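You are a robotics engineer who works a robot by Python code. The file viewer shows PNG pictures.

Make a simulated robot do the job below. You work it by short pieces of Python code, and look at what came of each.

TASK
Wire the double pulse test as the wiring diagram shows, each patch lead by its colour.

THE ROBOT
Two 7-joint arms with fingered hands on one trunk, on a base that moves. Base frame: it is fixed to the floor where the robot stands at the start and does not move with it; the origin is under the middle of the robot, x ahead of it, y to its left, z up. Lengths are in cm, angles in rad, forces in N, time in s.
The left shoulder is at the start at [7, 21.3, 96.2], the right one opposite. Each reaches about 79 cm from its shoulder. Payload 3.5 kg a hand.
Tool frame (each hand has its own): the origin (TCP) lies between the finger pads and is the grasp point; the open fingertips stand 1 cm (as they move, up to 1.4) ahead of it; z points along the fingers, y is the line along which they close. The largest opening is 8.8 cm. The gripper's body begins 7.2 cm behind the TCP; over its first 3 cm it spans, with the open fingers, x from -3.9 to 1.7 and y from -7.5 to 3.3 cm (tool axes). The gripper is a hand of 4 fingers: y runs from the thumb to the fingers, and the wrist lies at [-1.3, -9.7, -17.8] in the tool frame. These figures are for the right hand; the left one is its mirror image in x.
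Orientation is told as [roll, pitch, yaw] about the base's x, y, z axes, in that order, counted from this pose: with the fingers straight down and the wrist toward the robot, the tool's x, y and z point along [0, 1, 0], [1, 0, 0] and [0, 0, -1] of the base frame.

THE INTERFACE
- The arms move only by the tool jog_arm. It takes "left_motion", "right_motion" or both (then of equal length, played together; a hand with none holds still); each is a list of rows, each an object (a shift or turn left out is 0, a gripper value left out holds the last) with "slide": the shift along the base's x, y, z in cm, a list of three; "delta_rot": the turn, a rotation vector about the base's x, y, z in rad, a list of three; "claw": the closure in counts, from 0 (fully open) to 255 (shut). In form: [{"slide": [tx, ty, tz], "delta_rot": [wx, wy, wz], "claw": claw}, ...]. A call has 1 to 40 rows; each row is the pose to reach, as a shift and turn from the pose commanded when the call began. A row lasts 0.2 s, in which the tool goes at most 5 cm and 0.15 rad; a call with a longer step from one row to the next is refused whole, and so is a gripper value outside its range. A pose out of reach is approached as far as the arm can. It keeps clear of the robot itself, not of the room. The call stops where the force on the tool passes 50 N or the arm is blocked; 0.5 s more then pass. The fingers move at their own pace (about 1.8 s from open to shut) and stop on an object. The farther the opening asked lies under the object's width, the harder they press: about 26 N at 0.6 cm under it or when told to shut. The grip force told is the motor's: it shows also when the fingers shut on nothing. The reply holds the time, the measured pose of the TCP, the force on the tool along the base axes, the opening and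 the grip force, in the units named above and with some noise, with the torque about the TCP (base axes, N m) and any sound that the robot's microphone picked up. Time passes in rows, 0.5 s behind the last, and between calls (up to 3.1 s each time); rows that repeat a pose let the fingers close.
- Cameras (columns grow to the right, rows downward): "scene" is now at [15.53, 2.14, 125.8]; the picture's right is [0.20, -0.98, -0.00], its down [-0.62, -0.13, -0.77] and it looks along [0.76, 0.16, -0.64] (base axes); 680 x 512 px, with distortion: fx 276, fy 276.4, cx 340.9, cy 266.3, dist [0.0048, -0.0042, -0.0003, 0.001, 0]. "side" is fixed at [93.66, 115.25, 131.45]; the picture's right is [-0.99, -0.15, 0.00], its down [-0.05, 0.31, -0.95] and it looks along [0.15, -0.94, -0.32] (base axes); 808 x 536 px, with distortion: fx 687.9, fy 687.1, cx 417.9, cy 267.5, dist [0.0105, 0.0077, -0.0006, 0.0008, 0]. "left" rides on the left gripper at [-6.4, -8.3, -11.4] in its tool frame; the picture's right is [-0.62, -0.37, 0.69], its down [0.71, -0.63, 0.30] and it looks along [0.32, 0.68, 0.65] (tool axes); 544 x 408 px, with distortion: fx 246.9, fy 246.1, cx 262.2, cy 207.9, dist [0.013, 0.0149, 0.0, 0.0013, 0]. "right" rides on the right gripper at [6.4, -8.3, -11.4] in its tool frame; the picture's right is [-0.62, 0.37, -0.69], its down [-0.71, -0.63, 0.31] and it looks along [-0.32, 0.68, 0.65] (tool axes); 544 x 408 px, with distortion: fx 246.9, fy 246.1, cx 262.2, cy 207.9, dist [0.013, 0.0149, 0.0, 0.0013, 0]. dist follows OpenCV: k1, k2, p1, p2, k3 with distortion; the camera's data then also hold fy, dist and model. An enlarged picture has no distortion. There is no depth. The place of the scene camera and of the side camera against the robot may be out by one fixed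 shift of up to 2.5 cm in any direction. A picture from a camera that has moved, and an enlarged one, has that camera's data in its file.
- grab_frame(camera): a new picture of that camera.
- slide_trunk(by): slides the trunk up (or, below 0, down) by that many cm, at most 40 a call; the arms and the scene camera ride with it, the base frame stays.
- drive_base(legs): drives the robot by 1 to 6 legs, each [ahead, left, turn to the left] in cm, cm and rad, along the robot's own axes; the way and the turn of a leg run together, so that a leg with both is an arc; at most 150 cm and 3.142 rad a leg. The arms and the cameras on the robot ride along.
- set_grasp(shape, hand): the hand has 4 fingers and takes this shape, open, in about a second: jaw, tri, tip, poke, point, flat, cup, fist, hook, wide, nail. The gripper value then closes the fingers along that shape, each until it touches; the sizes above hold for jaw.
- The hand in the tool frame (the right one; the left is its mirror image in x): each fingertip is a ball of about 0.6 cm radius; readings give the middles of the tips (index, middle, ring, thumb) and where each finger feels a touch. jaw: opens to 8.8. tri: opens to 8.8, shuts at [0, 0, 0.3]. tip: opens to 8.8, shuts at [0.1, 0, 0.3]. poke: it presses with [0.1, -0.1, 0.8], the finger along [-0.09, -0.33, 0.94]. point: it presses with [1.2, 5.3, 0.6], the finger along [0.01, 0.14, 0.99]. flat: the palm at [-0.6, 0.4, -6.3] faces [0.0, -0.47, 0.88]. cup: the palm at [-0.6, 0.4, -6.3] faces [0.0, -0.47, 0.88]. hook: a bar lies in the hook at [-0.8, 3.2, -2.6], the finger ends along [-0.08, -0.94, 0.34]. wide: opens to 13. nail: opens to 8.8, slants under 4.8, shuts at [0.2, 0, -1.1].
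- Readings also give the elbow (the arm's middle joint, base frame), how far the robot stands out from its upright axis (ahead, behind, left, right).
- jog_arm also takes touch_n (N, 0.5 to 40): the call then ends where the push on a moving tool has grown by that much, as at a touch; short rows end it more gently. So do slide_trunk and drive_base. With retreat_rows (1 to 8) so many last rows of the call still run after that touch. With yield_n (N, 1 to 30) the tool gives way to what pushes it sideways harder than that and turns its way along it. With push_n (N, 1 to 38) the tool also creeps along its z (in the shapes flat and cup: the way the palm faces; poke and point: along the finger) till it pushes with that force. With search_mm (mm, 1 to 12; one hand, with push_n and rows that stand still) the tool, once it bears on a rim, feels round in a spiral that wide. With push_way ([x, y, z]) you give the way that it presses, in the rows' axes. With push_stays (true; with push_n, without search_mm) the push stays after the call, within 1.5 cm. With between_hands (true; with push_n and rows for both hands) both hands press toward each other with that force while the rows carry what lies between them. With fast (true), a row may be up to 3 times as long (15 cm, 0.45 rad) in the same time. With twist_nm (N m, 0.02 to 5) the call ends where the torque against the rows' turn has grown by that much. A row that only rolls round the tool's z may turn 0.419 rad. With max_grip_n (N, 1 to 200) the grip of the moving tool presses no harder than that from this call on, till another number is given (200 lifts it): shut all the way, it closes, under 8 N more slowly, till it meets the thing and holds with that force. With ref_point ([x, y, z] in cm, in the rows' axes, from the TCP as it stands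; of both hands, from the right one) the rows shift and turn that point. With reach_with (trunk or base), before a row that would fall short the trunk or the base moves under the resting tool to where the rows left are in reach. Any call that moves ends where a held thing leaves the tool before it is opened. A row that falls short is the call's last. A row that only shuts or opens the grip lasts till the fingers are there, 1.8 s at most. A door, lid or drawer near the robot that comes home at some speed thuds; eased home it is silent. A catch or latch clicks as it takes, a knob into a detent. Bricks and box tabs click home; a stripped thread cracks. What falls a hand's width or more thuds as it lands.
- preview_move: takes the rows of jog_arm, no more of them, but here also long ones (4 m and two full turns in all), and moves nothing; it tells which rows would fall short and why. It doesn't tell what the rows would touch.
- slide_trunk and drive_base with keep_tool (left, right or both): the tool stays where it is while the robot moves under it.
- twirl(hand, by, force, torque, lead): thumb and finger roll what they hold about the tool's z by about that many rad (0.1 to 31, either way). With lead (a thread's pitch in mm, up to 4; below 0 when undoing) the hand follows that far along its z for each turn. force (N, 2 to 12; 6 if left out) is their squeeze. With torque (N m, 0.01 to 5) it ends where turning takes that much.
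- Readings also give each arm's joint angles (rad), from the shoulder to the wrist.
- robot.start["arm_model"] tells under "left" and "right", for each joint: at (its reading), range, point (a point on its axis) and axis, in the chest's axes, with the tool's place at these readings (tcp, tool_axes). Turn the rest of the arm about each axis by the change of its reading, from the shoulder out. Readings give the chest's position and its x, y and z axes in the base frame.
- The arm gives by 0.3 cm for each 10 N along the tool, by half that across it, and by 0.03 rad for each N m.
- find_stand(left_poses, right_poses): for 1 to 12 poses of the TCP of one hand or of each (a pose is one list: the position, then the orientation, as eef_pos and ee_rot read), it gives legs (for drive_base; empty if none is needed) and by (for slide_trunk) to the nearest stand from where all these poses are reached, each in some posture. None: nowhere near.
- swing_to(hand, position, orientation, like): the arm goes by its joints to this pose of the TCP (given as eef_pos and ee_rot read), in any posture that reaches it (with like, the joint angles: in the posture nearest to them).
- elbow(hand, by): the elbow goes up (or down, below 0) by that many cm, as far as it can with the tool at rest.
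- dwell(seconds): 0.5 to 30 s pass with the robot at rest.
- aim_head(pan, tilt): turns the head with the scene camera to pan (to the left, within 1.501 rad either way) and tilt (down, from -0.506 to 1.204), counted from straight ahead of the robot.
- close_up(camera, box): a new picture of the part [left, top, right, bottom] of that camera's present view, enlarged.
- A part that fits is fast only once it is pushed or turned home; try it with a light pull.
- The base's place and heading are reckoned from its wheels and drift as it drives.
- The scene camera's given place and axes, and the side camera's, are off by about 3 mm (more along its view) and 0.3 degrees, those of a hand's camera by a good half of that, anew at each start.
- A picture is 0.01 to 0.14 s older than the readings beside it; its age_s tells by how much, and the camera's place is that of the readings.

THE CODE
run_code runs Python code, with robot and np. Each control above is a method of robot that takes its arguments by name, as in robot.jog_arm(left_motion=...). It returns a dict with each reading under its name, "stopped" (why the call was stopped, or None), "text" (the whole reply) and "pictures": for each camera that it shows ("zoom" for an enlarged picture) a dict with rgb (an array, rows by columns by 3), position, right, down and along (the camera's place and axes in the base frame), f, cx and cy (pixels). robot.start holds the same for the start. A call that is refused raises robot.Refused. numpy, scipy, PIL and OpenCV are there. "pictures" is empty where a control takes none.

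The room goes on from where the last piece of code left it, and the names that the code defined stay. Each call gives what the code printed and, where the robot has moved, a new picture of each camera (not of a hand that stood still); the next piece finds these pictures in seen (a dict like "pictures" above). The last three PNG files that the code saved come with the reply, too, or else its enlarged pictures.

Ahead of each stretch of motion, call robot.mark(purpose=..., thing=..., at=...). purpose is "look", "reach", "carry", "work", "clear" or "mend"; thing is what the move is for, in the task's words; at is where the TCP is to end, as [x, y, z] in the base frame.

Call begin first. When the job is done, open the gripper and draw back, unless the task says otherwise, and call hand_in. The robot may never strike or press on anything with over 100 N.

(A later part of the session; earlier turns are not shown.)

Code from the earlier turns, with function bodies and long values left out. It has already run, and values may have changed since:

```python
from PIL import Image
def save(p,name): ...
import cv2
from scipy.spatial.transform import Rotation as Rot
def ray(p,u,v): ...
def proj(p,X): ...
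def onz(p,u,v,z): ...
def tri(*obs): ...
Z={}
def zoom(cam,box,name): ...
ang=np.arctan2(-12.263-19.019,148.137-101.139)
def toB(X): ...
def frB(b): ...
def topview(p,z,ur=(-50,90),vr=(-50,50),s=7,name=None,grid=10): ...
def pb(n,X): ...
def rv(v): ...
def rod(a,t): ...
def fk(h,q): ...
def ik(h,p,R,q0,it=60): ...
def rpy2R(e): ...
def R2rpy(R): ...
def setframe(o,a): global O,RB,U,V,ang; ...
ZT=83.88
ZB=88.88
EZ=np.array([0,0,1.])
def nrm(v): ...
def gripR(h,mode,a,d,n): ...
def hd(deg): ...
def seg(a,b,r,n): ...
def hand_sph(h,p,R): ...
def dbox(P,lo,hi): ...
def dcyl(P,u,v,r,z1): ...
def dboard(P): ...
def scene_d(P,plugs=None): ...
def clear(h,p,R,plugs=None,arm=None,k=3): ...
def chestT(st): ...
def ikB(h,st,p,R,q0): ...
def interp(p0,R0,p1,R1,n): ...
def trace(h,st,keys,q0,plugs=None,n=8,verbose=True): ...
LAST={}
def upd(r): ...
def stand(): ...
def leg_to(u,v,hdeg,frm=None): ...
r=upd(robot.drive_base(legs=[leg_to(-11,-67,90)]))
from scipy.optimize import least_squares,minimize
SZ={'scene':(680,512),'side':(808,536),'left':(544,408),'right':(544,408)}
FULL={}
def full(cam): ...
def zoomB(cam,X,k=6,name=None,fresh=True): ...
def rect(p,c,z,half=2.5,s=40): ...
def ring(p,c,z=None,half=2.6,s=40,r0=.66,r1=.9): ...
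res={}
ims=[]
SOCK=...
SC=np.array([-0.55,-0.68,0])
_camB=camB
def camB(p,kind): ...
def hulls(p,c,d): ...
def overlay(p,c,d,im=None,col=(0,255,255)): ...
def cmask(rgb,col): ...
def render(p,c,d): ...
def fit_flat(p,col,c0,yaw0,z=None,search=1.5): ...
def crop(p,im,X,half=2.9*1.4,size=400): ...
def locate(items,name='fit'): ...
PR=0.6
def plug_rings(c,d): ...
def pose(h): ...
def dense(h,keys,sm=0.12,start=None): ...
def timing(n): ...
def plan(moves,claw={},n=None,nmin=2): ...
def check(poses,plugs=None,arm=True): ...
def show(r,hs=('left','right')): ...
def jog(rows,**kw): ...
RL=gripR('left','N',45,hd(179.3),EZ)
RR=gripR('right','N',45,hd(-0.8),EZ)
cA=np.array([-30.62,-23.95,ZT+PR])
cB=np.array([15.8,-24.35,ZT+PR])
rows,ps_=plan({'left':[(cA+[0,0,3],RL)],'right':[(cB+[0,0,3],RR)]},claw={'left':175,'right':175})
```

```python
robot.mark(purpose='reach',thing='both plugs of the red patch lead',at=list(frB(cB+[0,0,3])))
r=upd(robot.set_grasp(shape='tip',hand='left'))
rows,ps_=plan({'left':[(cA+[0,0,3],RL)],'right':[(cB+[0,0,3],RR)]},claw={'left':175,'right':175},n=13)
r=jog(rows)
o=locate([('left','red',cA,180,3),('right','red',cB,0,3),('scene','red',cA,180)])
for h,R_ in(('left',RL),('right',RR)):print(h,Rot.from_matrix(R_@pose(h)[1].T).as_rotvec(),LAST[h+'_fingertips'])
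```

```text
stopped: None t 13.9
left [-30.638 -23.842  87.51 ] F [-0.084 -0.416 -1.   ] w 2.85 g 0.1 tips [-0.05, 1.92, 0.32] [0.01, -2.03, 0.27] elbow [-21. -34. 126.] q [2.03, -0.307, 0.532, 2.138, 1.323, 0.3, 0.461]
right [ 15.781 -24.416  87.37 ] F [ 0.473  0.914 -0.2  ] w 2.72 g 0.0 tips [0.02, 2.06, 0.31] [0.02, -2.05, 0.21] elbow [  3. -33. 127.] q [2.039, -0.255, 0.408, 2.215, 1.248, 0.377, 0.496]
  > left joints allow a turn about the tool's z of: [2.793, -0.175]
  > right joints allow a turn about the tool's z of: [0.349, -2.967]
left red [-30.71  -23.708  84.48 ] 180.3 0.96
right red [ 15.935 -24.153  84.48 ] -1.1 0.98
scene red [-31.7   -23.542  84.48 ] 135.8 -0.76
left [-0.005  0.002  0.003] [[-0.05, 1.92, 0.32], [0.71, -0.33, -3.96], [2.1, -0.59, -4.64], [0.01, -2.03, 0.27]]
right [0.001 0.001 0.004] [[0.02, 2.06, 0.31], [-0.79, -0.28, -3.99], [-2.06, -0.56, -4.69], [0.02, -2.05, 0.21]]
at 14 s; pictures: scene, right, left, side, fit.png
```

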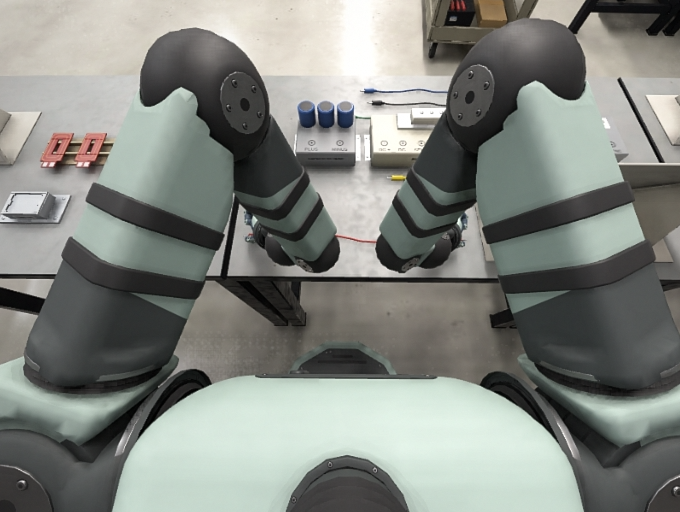

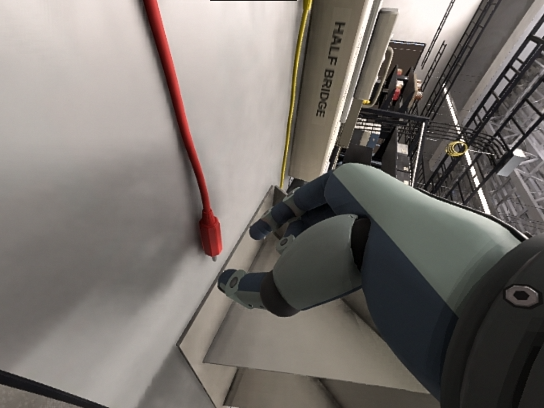

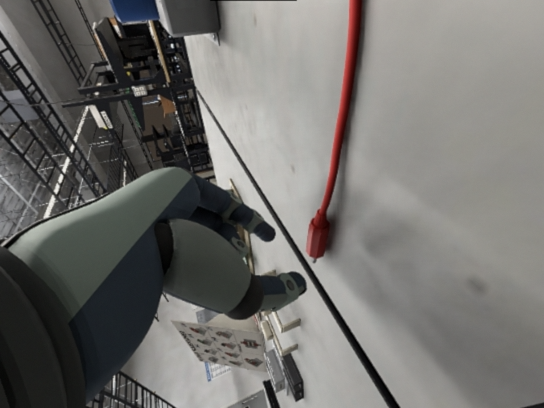

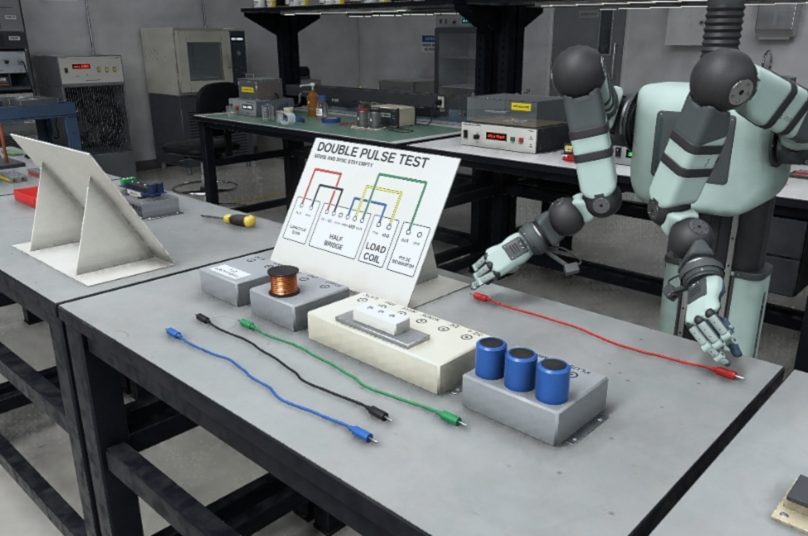

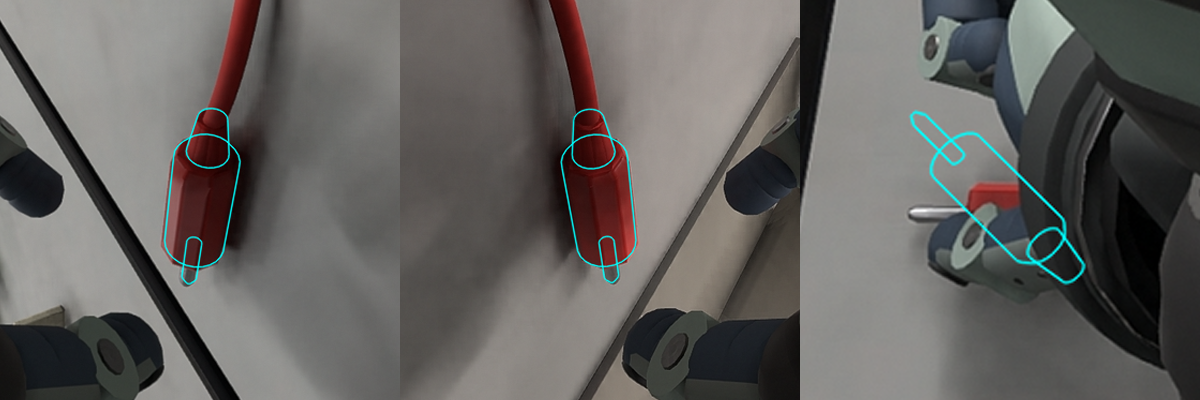

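```python
PP=np.array([0,0,0.28])
gA=np.array([-30.66-.1,-23.86,84.42]);gB=np.array([15.85+.1,-24.27,84.42])
rows,ps_=plan({'left':[(gA-RL@PP,RL)],'right':[(gB-RR@PP,RR)]},n=6)
r=jog(rows,touch_n=2.5)
for h in('left','right'):p_,R_=pose(h);print(h,'pinch',p_+R_@PP)
zoomB('left',cA,3,'a');zoomB('right',cB,3,'b');
```

```text
stopped: stopped in row 6 (left hand): the force on the tool changed by as much as was asked; the commanded pose now lies on the row's line, as far along as the tool got t 16.0
left [-30.422 -24.023  84.89 ] F [-0.417 -0.277 -0.1  ] w 2.89 g 0.0 tips [-0.05, 1.92, 0.32] [0.01, -2.03, 0.27] elbow [-20. -33. 123.] q [1.944, -0.337, 0.489, 2.075, 1.316, 0.319, 0.473]
right [ 15.742 -24.394  85.04 ] F [-0.194  0.111 -0.3  ] w 2.72 g 0.1 tips [0.02, 2.06, 0.31] [0.02, -2.05, 0.21] elbow [  2. -32. 124.] q [1.951, -0.276, 0.368, 2.152, 1.246, 0.405, 0.51]
  > left joints allow a turn about the tool's z of: [2.793, -0.175]
  > right joints allow a turn about the tool's z of: [0.175, -2.967]
  > stopped in row 6 (left hand): the force on the tool changed by as much as was asked; the commanded pose now lies on the row's line, as far along as the tool got
left pinch [-30.62  -24.021  84.692]
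right pinch [ 15.94  -24.398  84.842]
at 16 s; pictures: scene, right, left, side, a.png, b.png
```

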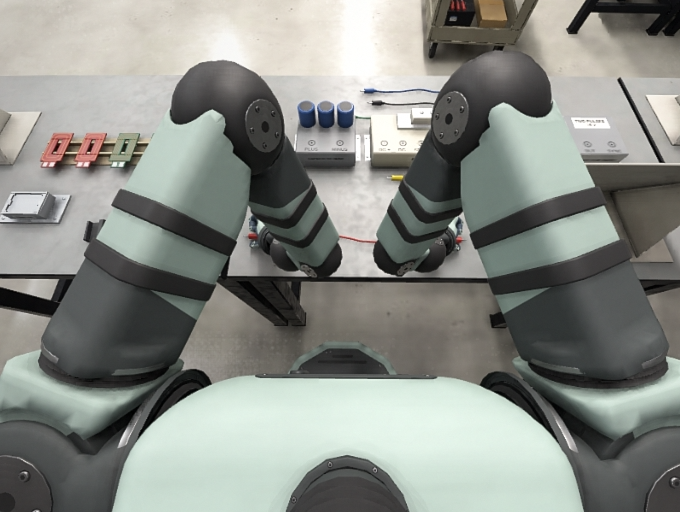

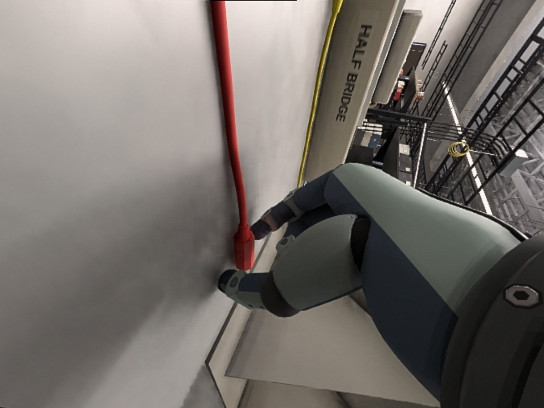

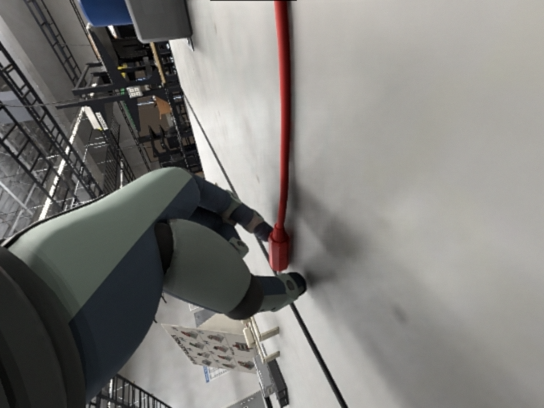

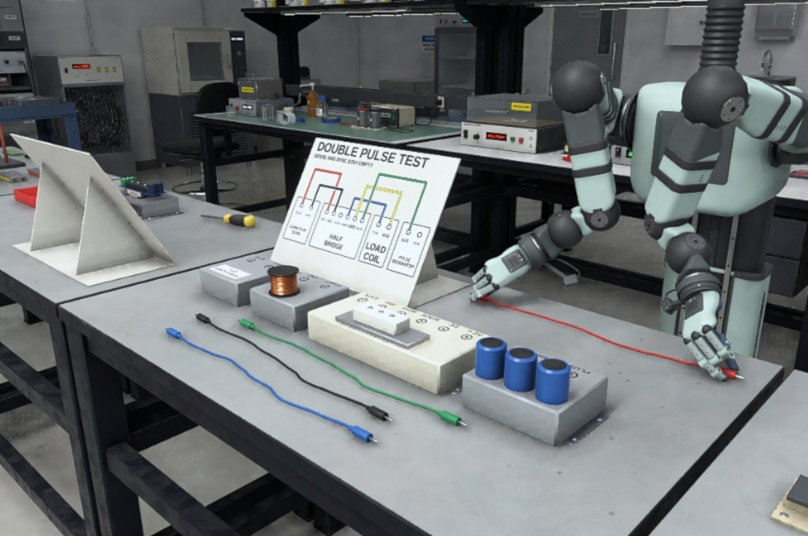

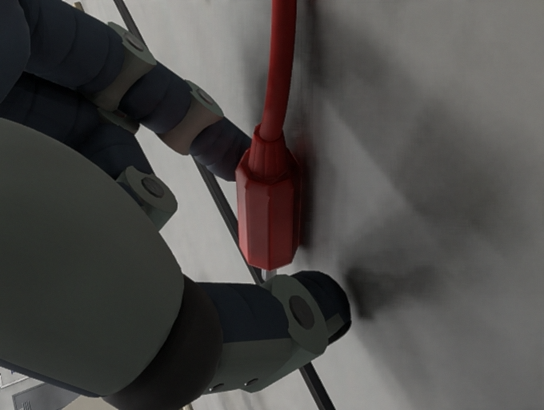

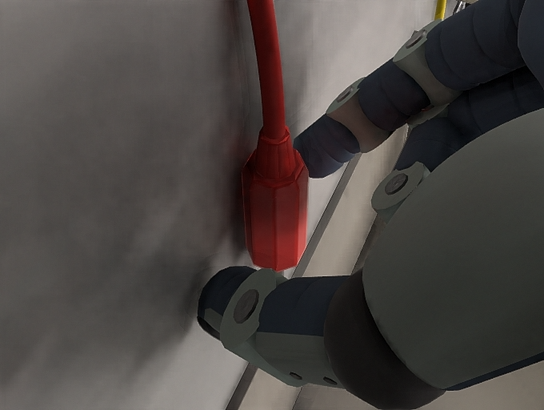

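```python
def sl(v,**k): return dict(slide=[round(float(a),3) for a in RB@np.array(v,float)],**k)
robot.mark(purpose='reach',thing='both plugs of the red patch lead',at=list(frB(gB)))
r=jog({'left_motion':[sl([-.05,.1,-.03]),sl([-.05,.1,-.03],claw=255)],'right_motion':[sl([0,.1,-.17]),sl([0,.1,-.17],claw=255)]})
for h in('left','right'):p_,R_=pose(h);print(h,'pinch',p_+R_@PP)
zoomB('left',cA,4,'a');zoomB('right',cB,4,'b');zoomB('side',cA,9,'c');
```

```text
stopped: None t 17.0
left [-30.583 -24.033  85.02 ] F [-0.36   0.361  2.1  ] w 1.28 g 0.0 tips [-0.02, 1.44, 0.4] [-0.05, -1.21, 0.3] elbow [-20. -33. 124.] q [1.943, -0.337, 0.485, 2.075, 1.316, 0.323, 0.473]
right [ 15.818 -24.128  84.99 ] F [0.197 1.691 3.9  ] w 0.87 g 0.0 tips [0.09, 1.31, 0.45] [-0.07, -1.37, 0.3] elbow [  2. -33. 124.] q [1.95, -0.276, 0.365, 2.143, 1.248, 0.407, 0.508]
  > left_touch: [[-0.18, 1.62, 1.13], -, -, -]
  > right_touch: [[0.19, 1.48, 1.11], -, -, -]
  > left joints allow a turn about the tool's z of: [2.793, -0.175]
  > right joints allow a turn about the tool's z of: [0.349, -2.967]
left pinch [-30.781 -24.031  84.822]
right pinch [ 16.016 -24.13   84.792]
at 17 s; pictures: scene, right, left, side, a.png, b.png, c.png
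```

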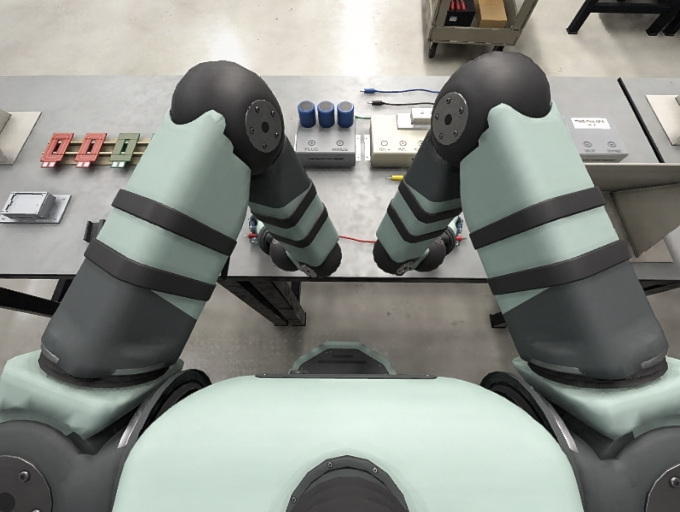

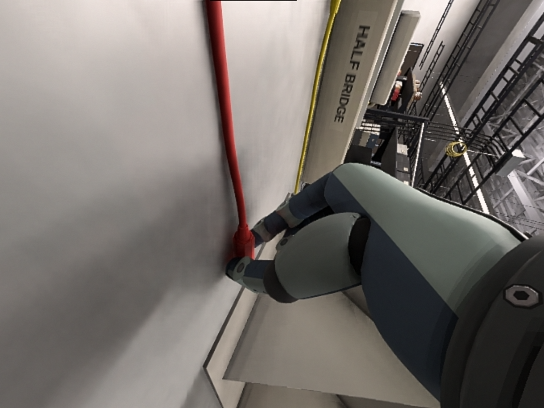

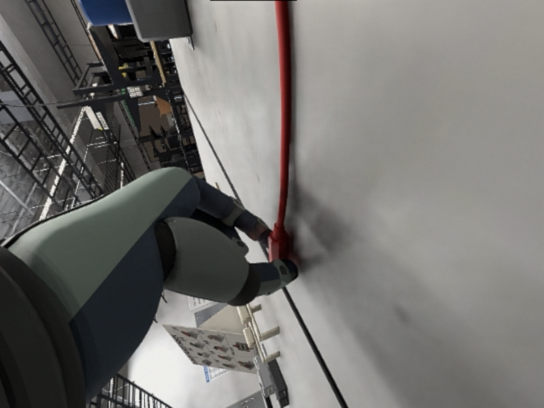

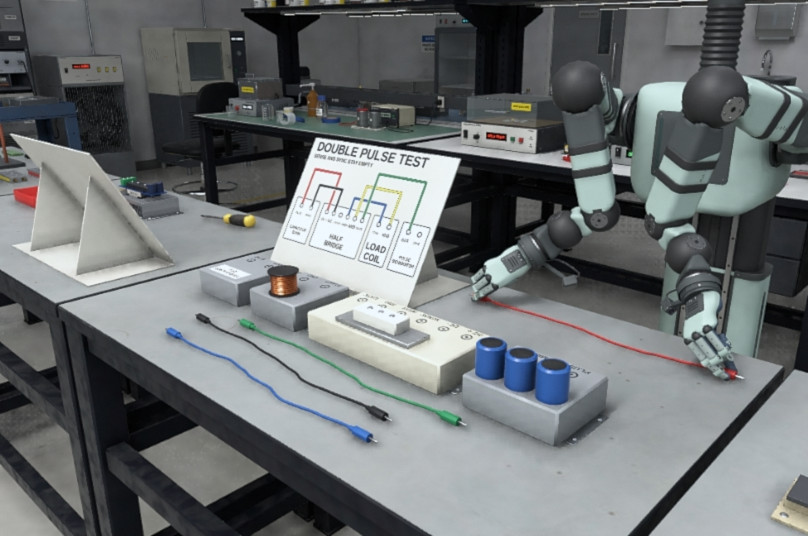

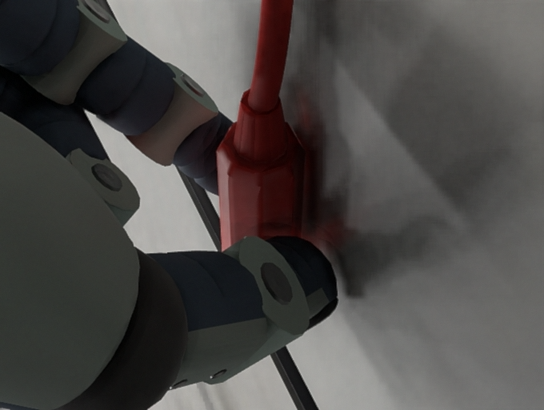

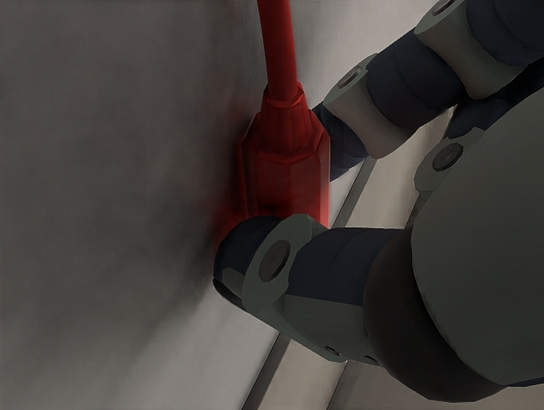

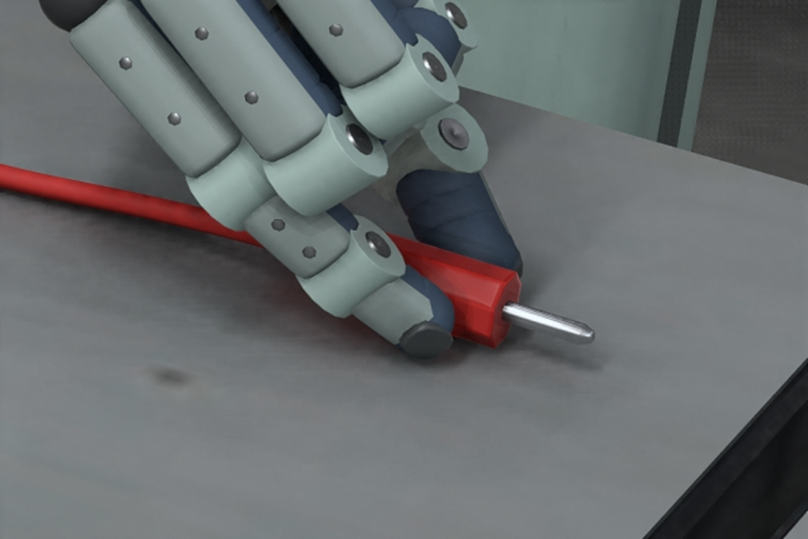

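```python
g=robot.grab_frame(camera='left');print(g.keys())
r=upd(robot.dwell(seconds=0.5));show(r)
zoomB('left',cA,4,'a');zoomB('right',cB,4,'b');zoomB('side',cA,9,'c');
```

```text
dict_keys(['stopped', 'text', 'taken', 'pictures'])
stopped: None t 17.6
left [-30.522 -23.981  84.99 ] F [-1.744  1.723  3.2  ] w 0.59 g 25.7 tips [-0.12, 1.03, 0.42] [0.03, -0.77, 0.16] elbow [-20. -33. 124.] q [1.943, -0.337, 0.485, 2.073, 1.316, 0.323, 0.471]
right [ 15.787 -24.1    85.01 ] F [-0.801  2.109  4.1  ] w 0.24 g 25.6 tips [0.0, 0.91, 0.45] [0.02, -0.86, 0.24] elbow [  2. -32. 124.] q [1.95, -0.276, 0.365, 2.143, 1.248, 0.407, 0.508]
  > left_mean force: [0.89, 0.94, 2.13]
  > left_touch: [[-0.01, 0.8, 0.52], -, -, [0.0, -0.5, 0.16]]
  > right_mean force: [0.77, 1.72, 4.09]
  > right_touch: [[0.11, 0.72, 0.49], -, -, [-0.03, -0.53, 0.23]]
at 18 s; pictures: scene, side, a.png, b.png, c.png
```

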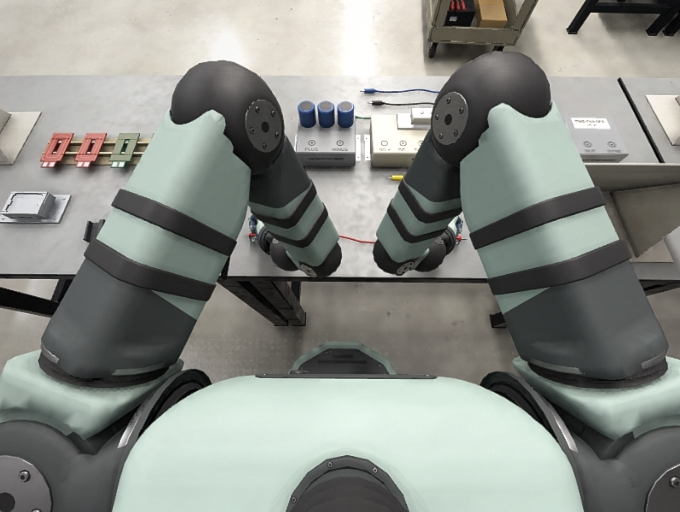

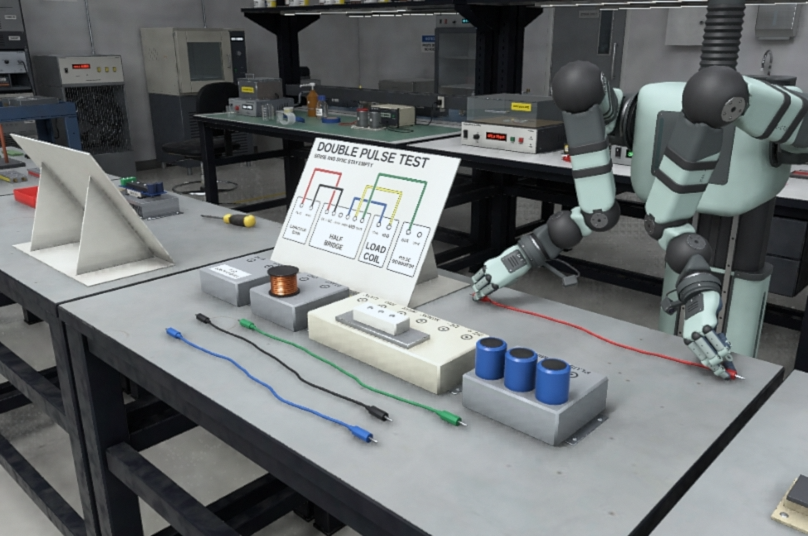

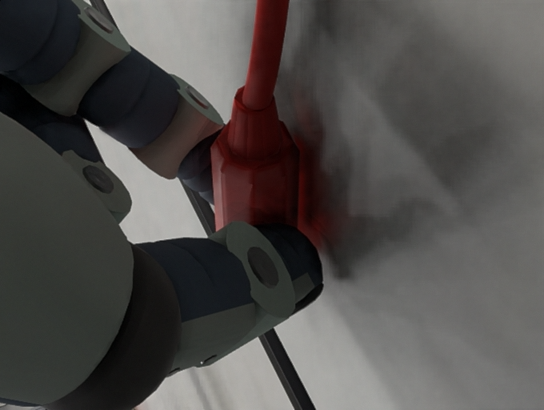

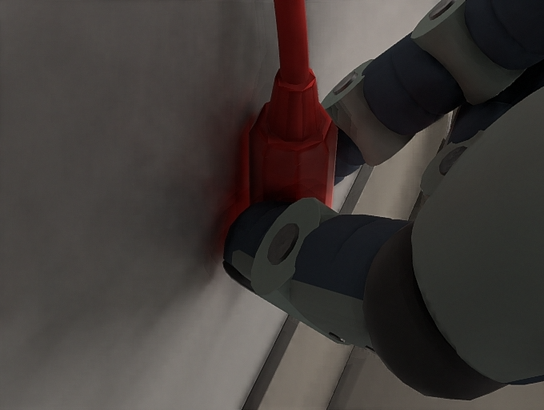

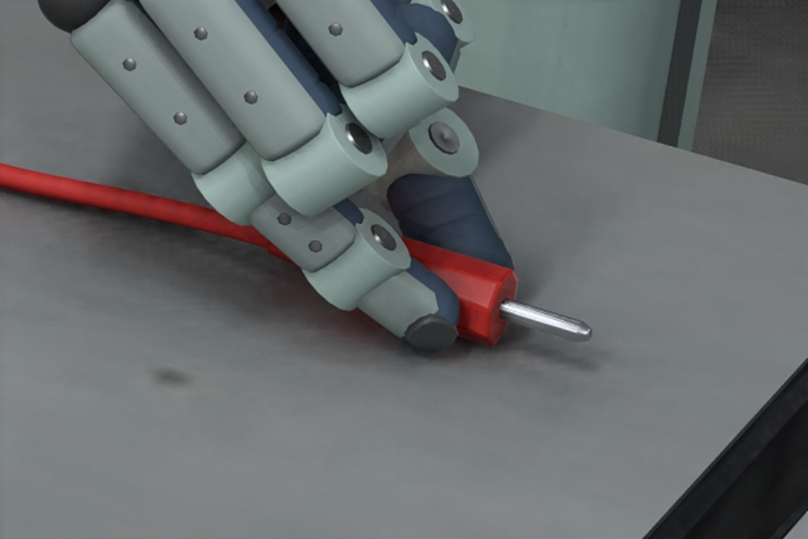

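```python
ZT=83.98;ZB=88.95
CAMT={'right':(np.array([6.4,-8.3,-11.4]),np.array([[-.62,.37,-.69],[-.71,-.63,.31],[-.32,.68,.65]])),'left':(np.array([-6.4,-8.3,-11.4]),np.array([[-.62,-.37,.69],[.71,-.63,.30],[.32,.68,.65]]))}
def handcam(h,p,R):
    t,A=CAMT[h];return dict(position=p+R@t,right=R@A[0],down=R@A[1],along=R@A[2],f=246.9,cx=262.2,cy=207.9)
def allsph(h,p,R,pts=None):
    c,r_=hand_sph(h,p,R);tips=np.array([[0,.95,.4],[0,1.5,-.3],[0,-.85,.2],[0,-1.7,-.5]]);c=np.vstack([c,p+tips@R.T]);r_=np.r_[r_,[.65]*4]
    if pts is not None:
        e=np.array(seg(pts[5],pts[4],4.2,3)+seg(pts[4],pts[3],4.6,8)+seg(pts[3],pts[1],5.2,8));c=np.vstack([c,e[:,:3]]);r_=np.r_[r_,e[:,3]]
    return c,r_
def vis(cp,X,sph,plugs=None):
    "least clearance of the sight line"
    d=cp-X;L=np.linalg.norm(d);d/=L;m=9
    for c,r_ in sph:
        t=(c-X)@d;k=(t>0)&(t<L-3.5)&(np.linalg.norm(c-cp,axis=1)>3.5)
        if k.any(): m=min(m,(np.linalg.norm(c[k]-X-np.outer(t[k],d),axis=1)-r_[k]).min())
    P=X+np.outer(np.arange(3,min(L,60),.5),d);m=min(m,min(v.min() for v in scene_d(P,plugs).values()))
    return round(float(m),1)
def visrep(T,st=None,q0=None,head=None,plugs=None):
    st=stand() if st is None else st;sph=[];cams={'side':camB(FULL['side'],'side')['position'],'scene':camB(FULL['scene'],'scene')['position'] if head is None else head};hc={}
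    for h,(p_,R_) in T.items():
        q,ok=trace(h,st,[(p_,R_)],LAST[h+'_joint angles'] if q0 is None else q0[h],plugs=plugs,verbose=False);_,_,pts=ikB(h,st,p_,R_,q)
        sph.append(allsph(h,p_,R_,pts));hc[h]=handcam(h,p_,R_);cams[h]=hc[h]['position'];print(' ',h,ok,clear(h,p_,R_,plugs,pts))
    for h,(p_,R_) in T.items():
        X=p_+R_@PP-[0,0,2.9];print('   pin of',h,{k:(vis(c,X,sph,plugs),)+((tuple(proj(hc[k],X).round().astype(int).tolist()),) if k in hc else ()) for k,c in cams.items()})
def insT(h,s,lean,up=3.3,mode='N',a=45):
    R_=gripR(h,mode,a,-EZ,hd(lean));return (np.array([SOCK[s],0,ZB+up])-R_@PP,R_)
for ll,lr in[(180,-25),(195,-35),(215,-45),(240,-60),(270,-90)]:
    print(ll,lr);visrep({'left':insT('left','PLUS',ll),'right':insT('right','DC+',lr)})
```

```text
180 -25
  left True [(1.6, 'mid', 'caps'), (3.0, 'ring', 'capbox'), (8.0, 'ring', 'table')]
  right True [(3.0, 'fore', 'board'), (3.0, 'ring', 'hb'), (4.2, 'ring', 'module')]
   pin of left {'side': (0.1,), 'scene': (0.9,), 'left': (-0.4, (279, 278)), 'right': (1.6, (-35, 289))}
   pin of right {'side': (1.4,), 'scene': (-0.1,), 'left': (1.6, (468, 204)), 'right': (-0.4, (246, 280))}
195 -35
  left True [(2.5, 'idx', 'caps'), (3.1, 'ring', 'capbox'), (8.0, 'ring', 'table')]
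  right True [(3.0, 'ring', 'hb'), (4.4, 'idx', 'module'), (6.0, 'fore', 'board')]
   pin of left {'side': (0.1,), 'scene': (0.2,), 'left': (-0.4, (279, 278)), 'right': (1.4, (-75, 341))}
   pin of right {'side': (1.4,), 'scene': (-0.2,), 'left': (1.4, (521, 246)), 'right': (-0.4, (246, 280))}
215 -45
  left True [(3.0, 'idx', 'caps'), (3.1, 'ring', 'capbox'), (8.0, 'ring', 'table')]
  right True [(3.0, 'ring', 'hb'), (4.5, 'idx', 'module'), (6.6, 'thumb', 'capbox')]
   pin of left {'side': (0.1,), 'scene': (-0.2,), 'left': (-0.4, (279, 278)), 'right': (1.1, (-116, 410))}
   pin of right {'side': (1.4,), 'scene': (-0.2,), 'left': (1.1, (600, 337)), 'right': (-0.4, (246, 280))}
240 -60
  left True [(3.0, 'ring', 'capbox'), (3.9, 'idx', 'caps'), (8.0, 'ring', 'table')]
  right True [(3.0, 'ring', 'hb'), (4.8, 'idx', 'module'), (6.0, 'thumb', 'capbox')]
   pin of left {'side': (0.1,), 'scene': (-3.9,), 'left': (-0.4, (279, 278)), 'right': (0.4, (-170, 556))}
   pin of right {'side': (1.4,), 'scene': (-3.0,), 'left': (0.4, (695, 550)), 'right': (-0.4, (246, 280))}
270 -90
  left True [(3.2, 'ring', 'capbox'), (5.0, 'idx', 'caps'), (8.0, 'ring', 'table')]
  right True [(3.2, 'ring', 'hb'), (5.3, 'thumb', 'capbox'), (5.7, 'idx', 'module')]
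   pin of left {'side': (0.1,), 'scene': (-2.6,), 'left': (-0.4, (279, 278)), 'right': (-0.5, (-126, 1019))}
   pin of right {'side': (1.4,), 'scene': (-3.2,), 'left': (-0.5, (650, 1012)), 'right': (-0.4, (246, 280))}
at 18 s; pictures: none, as the robot has not moved
```

```python
def carry_keys(h,T,lift=3.5,over=2.5,frac=.8):
    p0,R0=pose(h);p1,R1=T;w=Rot.from_matrix(R1@R0.T).as_rotvec();dxy=(p1-p0)*[1,1,0]
    k1=(p0+[0,0,lift]+dxy*.06,rv(w*.08)@R0);k2=(p0*[1,1,0]+dxy*.62+[0,0,p1[2]+over],rv(w*.7)@R0);k3=(p0*[1,1,0]+dxy*.95+[0,0,p1[2]+over*.6],rv(w*.97)@R0)
    return [k1,k2,k3,(p1,R1)]
TL=insT('left','PLUS',180,3.8);TRr=insT('right','DC+',-32,3.8)
rows,ps_=plan({'left':carry_keys('left',TL),'right':carry_keys('right',TRr)})
check(ps_);t=robot.preview_move(**rows)['text'];print(t)
if t.startswith('every row'):
    robot.mark(purpose='carry',thing='red patch lead to PLUS and DC+',at=list(frB(TRr[0])))
    r=jog(rows)
    zoomB('scene',[SOCK['PLUS'],0,ZB+1.5],8,'a');zoomB('side',[SOCK['PLUS'],0,ZB+1.5],9,'b');zoomB('side',[0,0,ZB+1.5],9,'c')
```

```text
left 15 rows; ik ok [(1.7, 'mid', 'caps', 14), (2.2, 'idx', 'table', 0), (3.5, 'ring', 'capbox', 14), (15.6, 'idx', 'hb', 14)] q [ 1.75  0.5   0.83  1.25 -0.01 -0.16 -0.23] elbow [-43. -33. 119.]
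right 15 rows; ik ok [(2.3, 'idx', 'table', 0), (3.5, 'ring', 'hb', 14), (4.7, 'idx', 'module', 14), (5.2, 'fore', 'board', 14)] q [1.94 0.39 0.66 1.58 0.26 0.48 0.39] elbow [ 21. -32. 124.]
every row is in reach
left fingertips at the last pose, as now bent (base frame): [[87.0, 31.8, 92.6], [83.2, 32.9, 95.2], [81.8, 33.4, 94.7], [85.9, 30.5, 92.7]]
right fingertips at the last pose, as now bent (base frame): [[102.1, 21.4, 92.4], [102.6, 17.5, 95.1], [102.9, 16.0, 94.7], [100.5, 20.6, 92.6]]
stopped: None t 21.1
left [-18.46    0.044  92.69 ] F [-0.888 -0.47   0.3  ] w 0.58 g 11.6 tips [-0.12, 1.03, 0.42] [-0.02, -0.93, 0.17] elbow [-43. -33. 119.] q [1.761, 0.501, 0.81, 1.264, -0.023, -0.159, -0.218]
right [ 0.15  -0.213 92.74 ] F [-0.251 -0.527  0.   ] w 0.31 g 11.6 tips [0.09, 0.88, 0.43] [0.02, -1.08, 0.11] elbow [ 21. -33. 124.] q [1.95, 0.375, 0.651, 1.59, 0.253, 0.494, 0.403]
  > left_touch: [[-0.13, 0.7, 0.41], -, -, [-0.09, -0.55, 0.18]]
  > right_touch: [[-0.01, 0.48, 0.38], -, -, [-0.03, -0.69, 0.26]]
  > left joints allow a turn about the tool's z of: [0.873, -1.396]
  > right joints allow a turn about the tool's z of: [1.396, -1.571]
at 22 s; pictures: scene, right, left, side, a.png, b.png, c.png
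```

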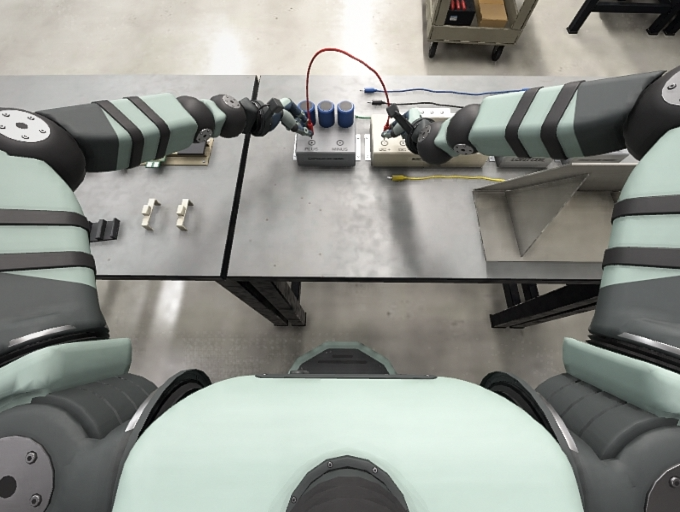

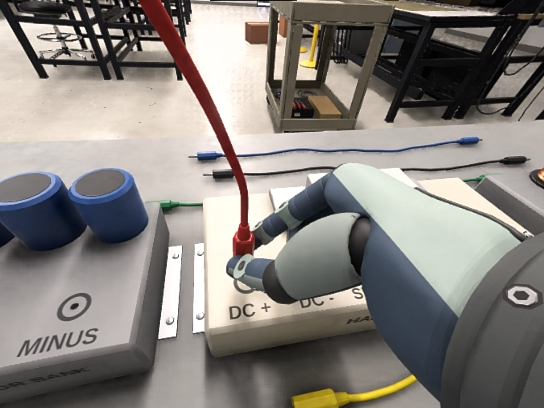

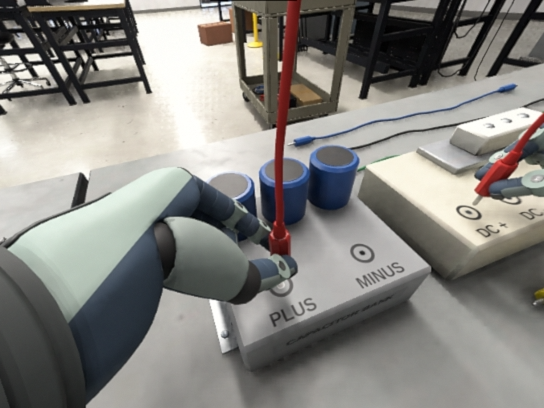

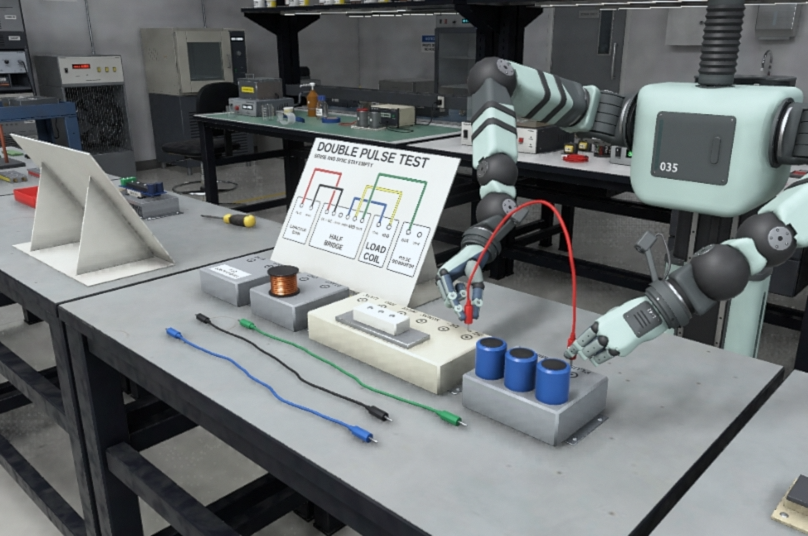

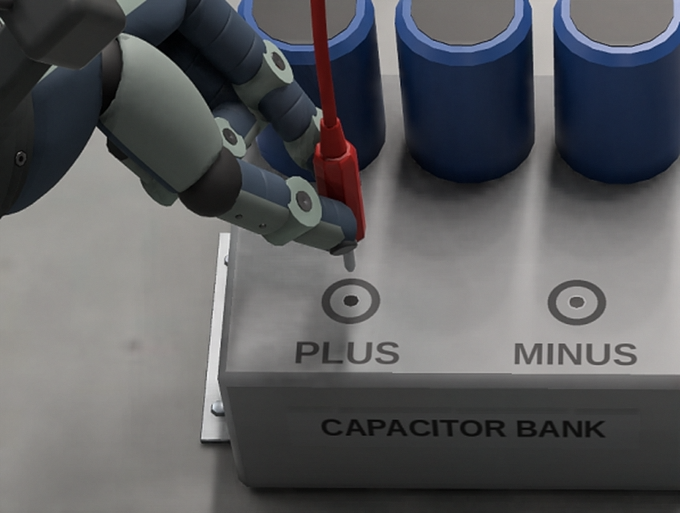

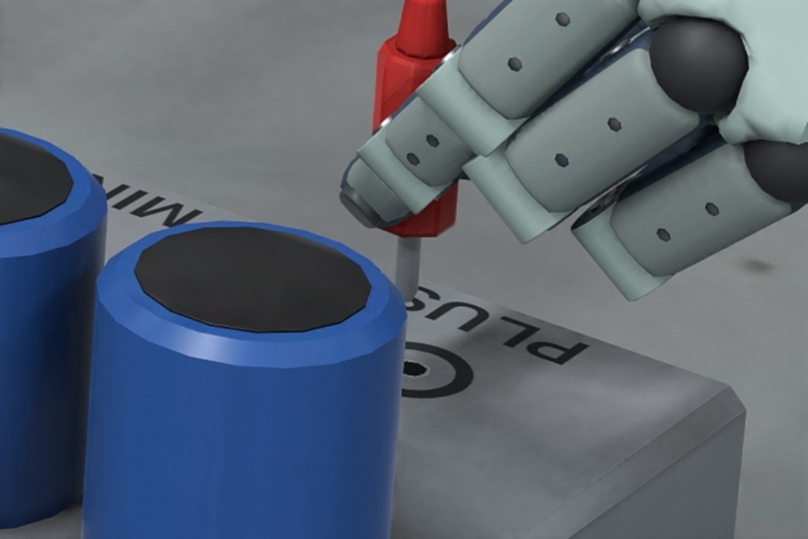

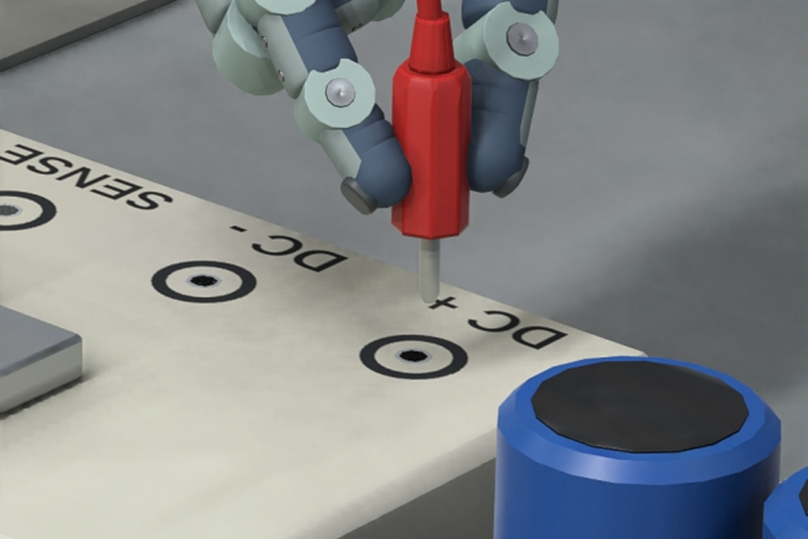

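```python
zoomB('left',[0,0,ZB+2.2],5,'d');zoomB('side',[SOCK['PLUS'],0,ZB+2.8],9,'e');zoomB('right',[0,0,ZB+2.5],3.5,'f')
```

```text
at 23 s; pictures: d.png, e.png, f.png
```

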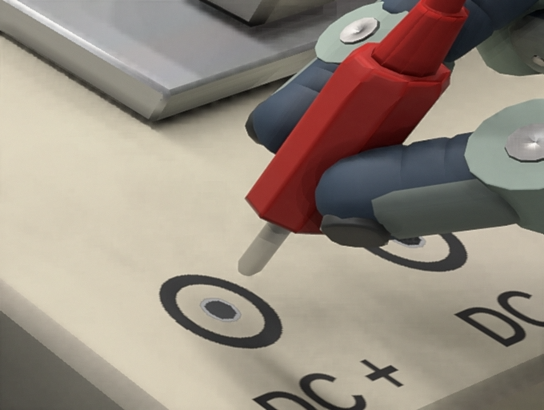

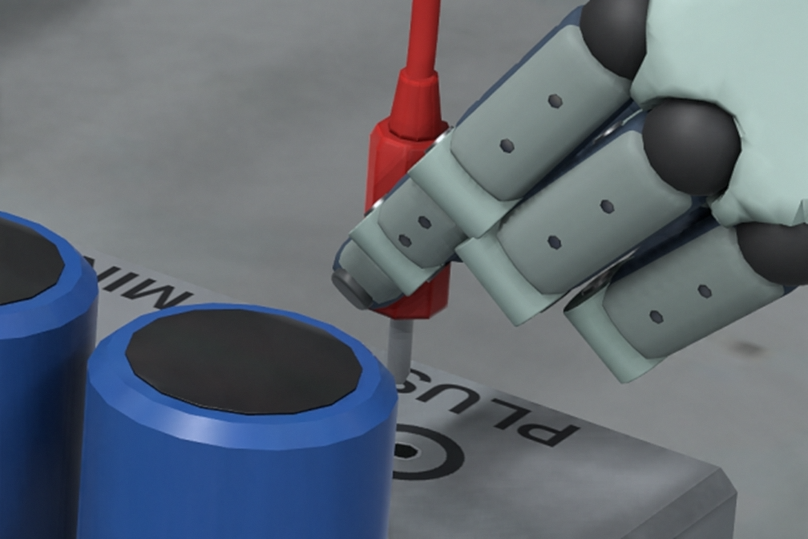

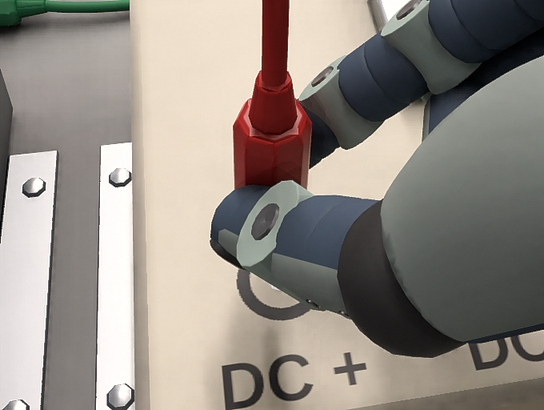

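```python
def anchor(p,s,px=None,half=1.8):
    "camera shifted so that the socket lies at its nominal place"
    X0=np.array([SOCK[s],0,ZB])
    if px is None: X,sc,_=ring(p,X0[:2],half=half);print('   ring',p['cam'],X-X0,round(sc,2))
    else: X=onz(p,px[0],px[1],ZB);print('   hole',p['cam'],X-X0)
    q=dict(p);q['position']=p['position']+X0-X;return q
def plug3d(views,s,name='ov'):
    "views: (anchored picture, tip px or None, neck-top px or None)"
    X0=np.array([SOCK[s],0,ZB])
    def parts(x): d=nrm([x[3],x[4],-1]);return x[:3],d
    def f(x):
        t,d=parts(x);e=[]
        for p,tp,nk in views:
            k=((t-p['position'])@p['along'])/p['f']
            if tp is not None:e+=list((proj(p,t-d*.05)-tp)*k)
            if nk is not None:e+=list((proj(p,t-d*5.1)-nk)*k*.6)
        return e
    o=least_squares(f,np.r_[X0+[0,0,1],0,0]);t,d=parts(o.x);print(s,'tip - hole',t-X0,'dir',d,'res',np.abs(o.fun).max().round(3))
    ims=[crop(p,overlay(p,t-d*2.8,d),t-d*2.0) for p,_,_ in views]
    return t,d,ims
tL,dL,i1=plug3d([(anchor(Z['a'],'PLUS'),(350,269),(329,123)),(anchor(Z['e'],'PLUS',(403,451)),(398,383),(419,75))],'PLUS')
tR,dR,i2=plug3d([(anchor(Z['c'],'DC+'),(429,300),(433,17)),(anchor(Z['d'],'DC+'),(246,271),(445,7))],'DC+')
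Image.fromarray(np.vstack([np.hstack(i1),np.hstack(i2)])).save('ov.png')
for h,t,d in(('left',tL,dL),('right',tR,dR)):
    p_,R_=pose(h);print(h,'tip in tool',R_.T@(t-p_),'dir in tool',R_.T@d,'pinch',p_+R_@PP)
```

```text
ring scene [-0.034 -0.068  0.   ] 0.78
   hole side [-0.13   0.035  0.   ]
PLUS tip - hole [0.101 0.113 1.093] dir [ 0.018 -0.046 -0.999] res 0.021
   ring side [-0.042  0.062  0.   ] 0.94
   ring left [ 0.029 -0.118  0.   ] 0.93
DC+ tip - hole [-0.259 -0.063  1.048] dir [-0.019  0.002 -1.   ] res 0.018
left tip in tool [1.53  0.085 2.217] dir in tool [ 0.697 -0.04   0.716] pinch [-18.261   0.043  92.493]
right tip in tool [-1.641 -0.106  2.237] dir in tool [-0.696 -0.014  0.718] pinch [-0.017 -0.106 92.542]
at 23 s; pictures: ov.png
```

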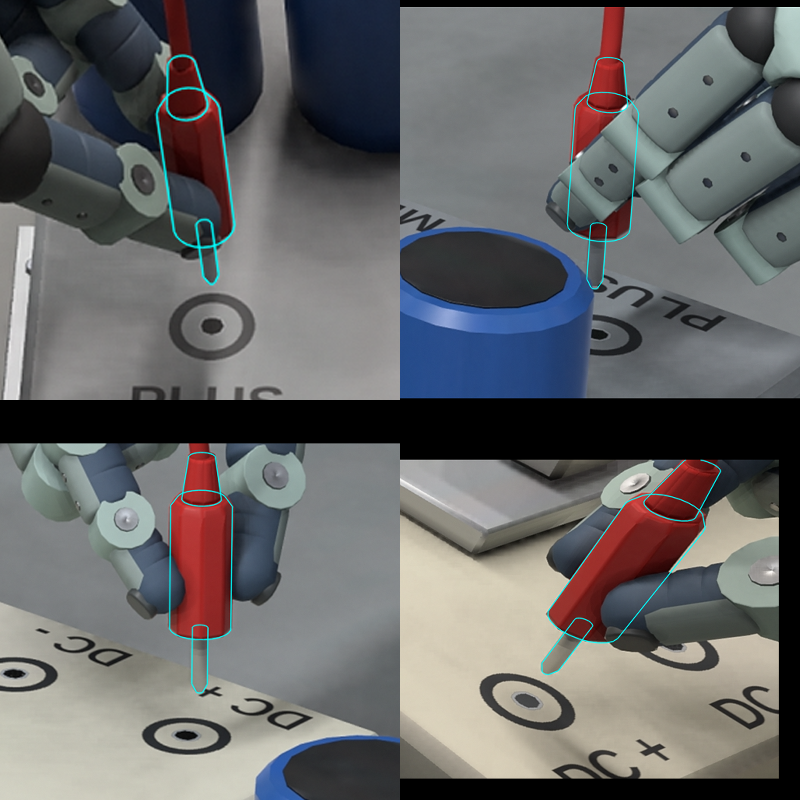

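```python
def align_rows(h,t,d,s,up,n=3,fix=1.0):
    p_,R_=pose(h);w=np.cross(d,-EZ)*fix;goal=np.array([SOCK[s],0,ZB+up]);dl=goal+rv(w)@(p_-t)-p_;rows=[]
    for k in range(1,n+1):
        a=min(1,k/(n-1)) if n>1 else 1;rows.append(sl([dl[0]*a,dl[1]*a,dl[2]*k/n],delta_rot=[round(float(x),4) for x in RB@w*a]))
    return rows
robot.mark(purpose='carry',thing='red plugs into PLUS and DC+',at=list(frB([0,0,ZB+1.3])))
r=jog({'left_motion':align_rows('left',tL,dL,'PLUS',.22),'right_motion':align_rows('right',tR,dR,'DC+',.22)})
def multi(specs,name='m',half=3.2,size=500):
    "several enlargements as one sheet; each tile is a picture with its own camera data"
    T=[]
    for cam,X,k in specs:
        X=np.array(X,float);p=zoomB(cam,X,k);u,v=proj(p,X);kk=size/2/(half*p['f']/((X-p['position'])@p['along']))
        M=np.array([[kk,0,size/2-u*kk],[0,kk,size/2-v*kk]]);q=dict(p);q['rgb']=cv2.warpAffine(p['rgb'],M,(size,size),flags=cv2.INTER_CUBIC)
        q['f']=p['f']*kk;q['cx']=p['cx']*kk+M[0,2];q['cy']=p['cy']*kk+M[1,2];T.append(q)
    ims=[t['rgb'] for t in T]
    if len(ims)%2 and len(ims)>1: ims.append(ims[0]*0)
    Image.fromarray(np.vstack([np.hstack(ims[i:i+2]) for i in range(0,len(ims),2)])).save(name+'.png');return T
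XP=[SOCK['PLUS'],0,ZB+2.2];XD=[0,0,ZB+2.2]
T=multi([('scene',XP,8),('side',XP,9),('side',XD,9),('left',XD,4.5)])
```

```text
stopped: None t 24.9
left [-18.225  -0.328  91.92 ] F [ 0.555 -0.112 -0.5  ] w 0.59 g 12.3 tips [-0.12, 1.03, 0.42] [0.08, -0.95, 0.17] elbow [-44. -33. 119.] q [1.756, 0.506, 0.794, 1.299, -0.049, -0.093, -0.26]
right [ 0.378 -0.121 91.77 ] F [0.029 0.499 0.   ] w 0.31 g 11.4 tips [0.09, 0.88, 0.43] [0.02, -1.08, 0.11] elbow [ 20. -32. 123.] q [1.93, 0.368, 0.641, 1.574, 0.246, 0.496, 0.393]
  > left_touch: [[-0.09, 0.74, 0.37], -, -, [0.04, -0.44, 0.24]]
  > right_touch: [[-0.05, 0.53, 0.38], -, -, [0.02, -0.69, 0.33]]
  > left joints allow a turn about the tool's z of: [1.047, -1.396]
  > right joints allow a turn about the tool's z of: [1.396, -1.571]
at 25 s; pictures: scene, right, left, side, m.png
```

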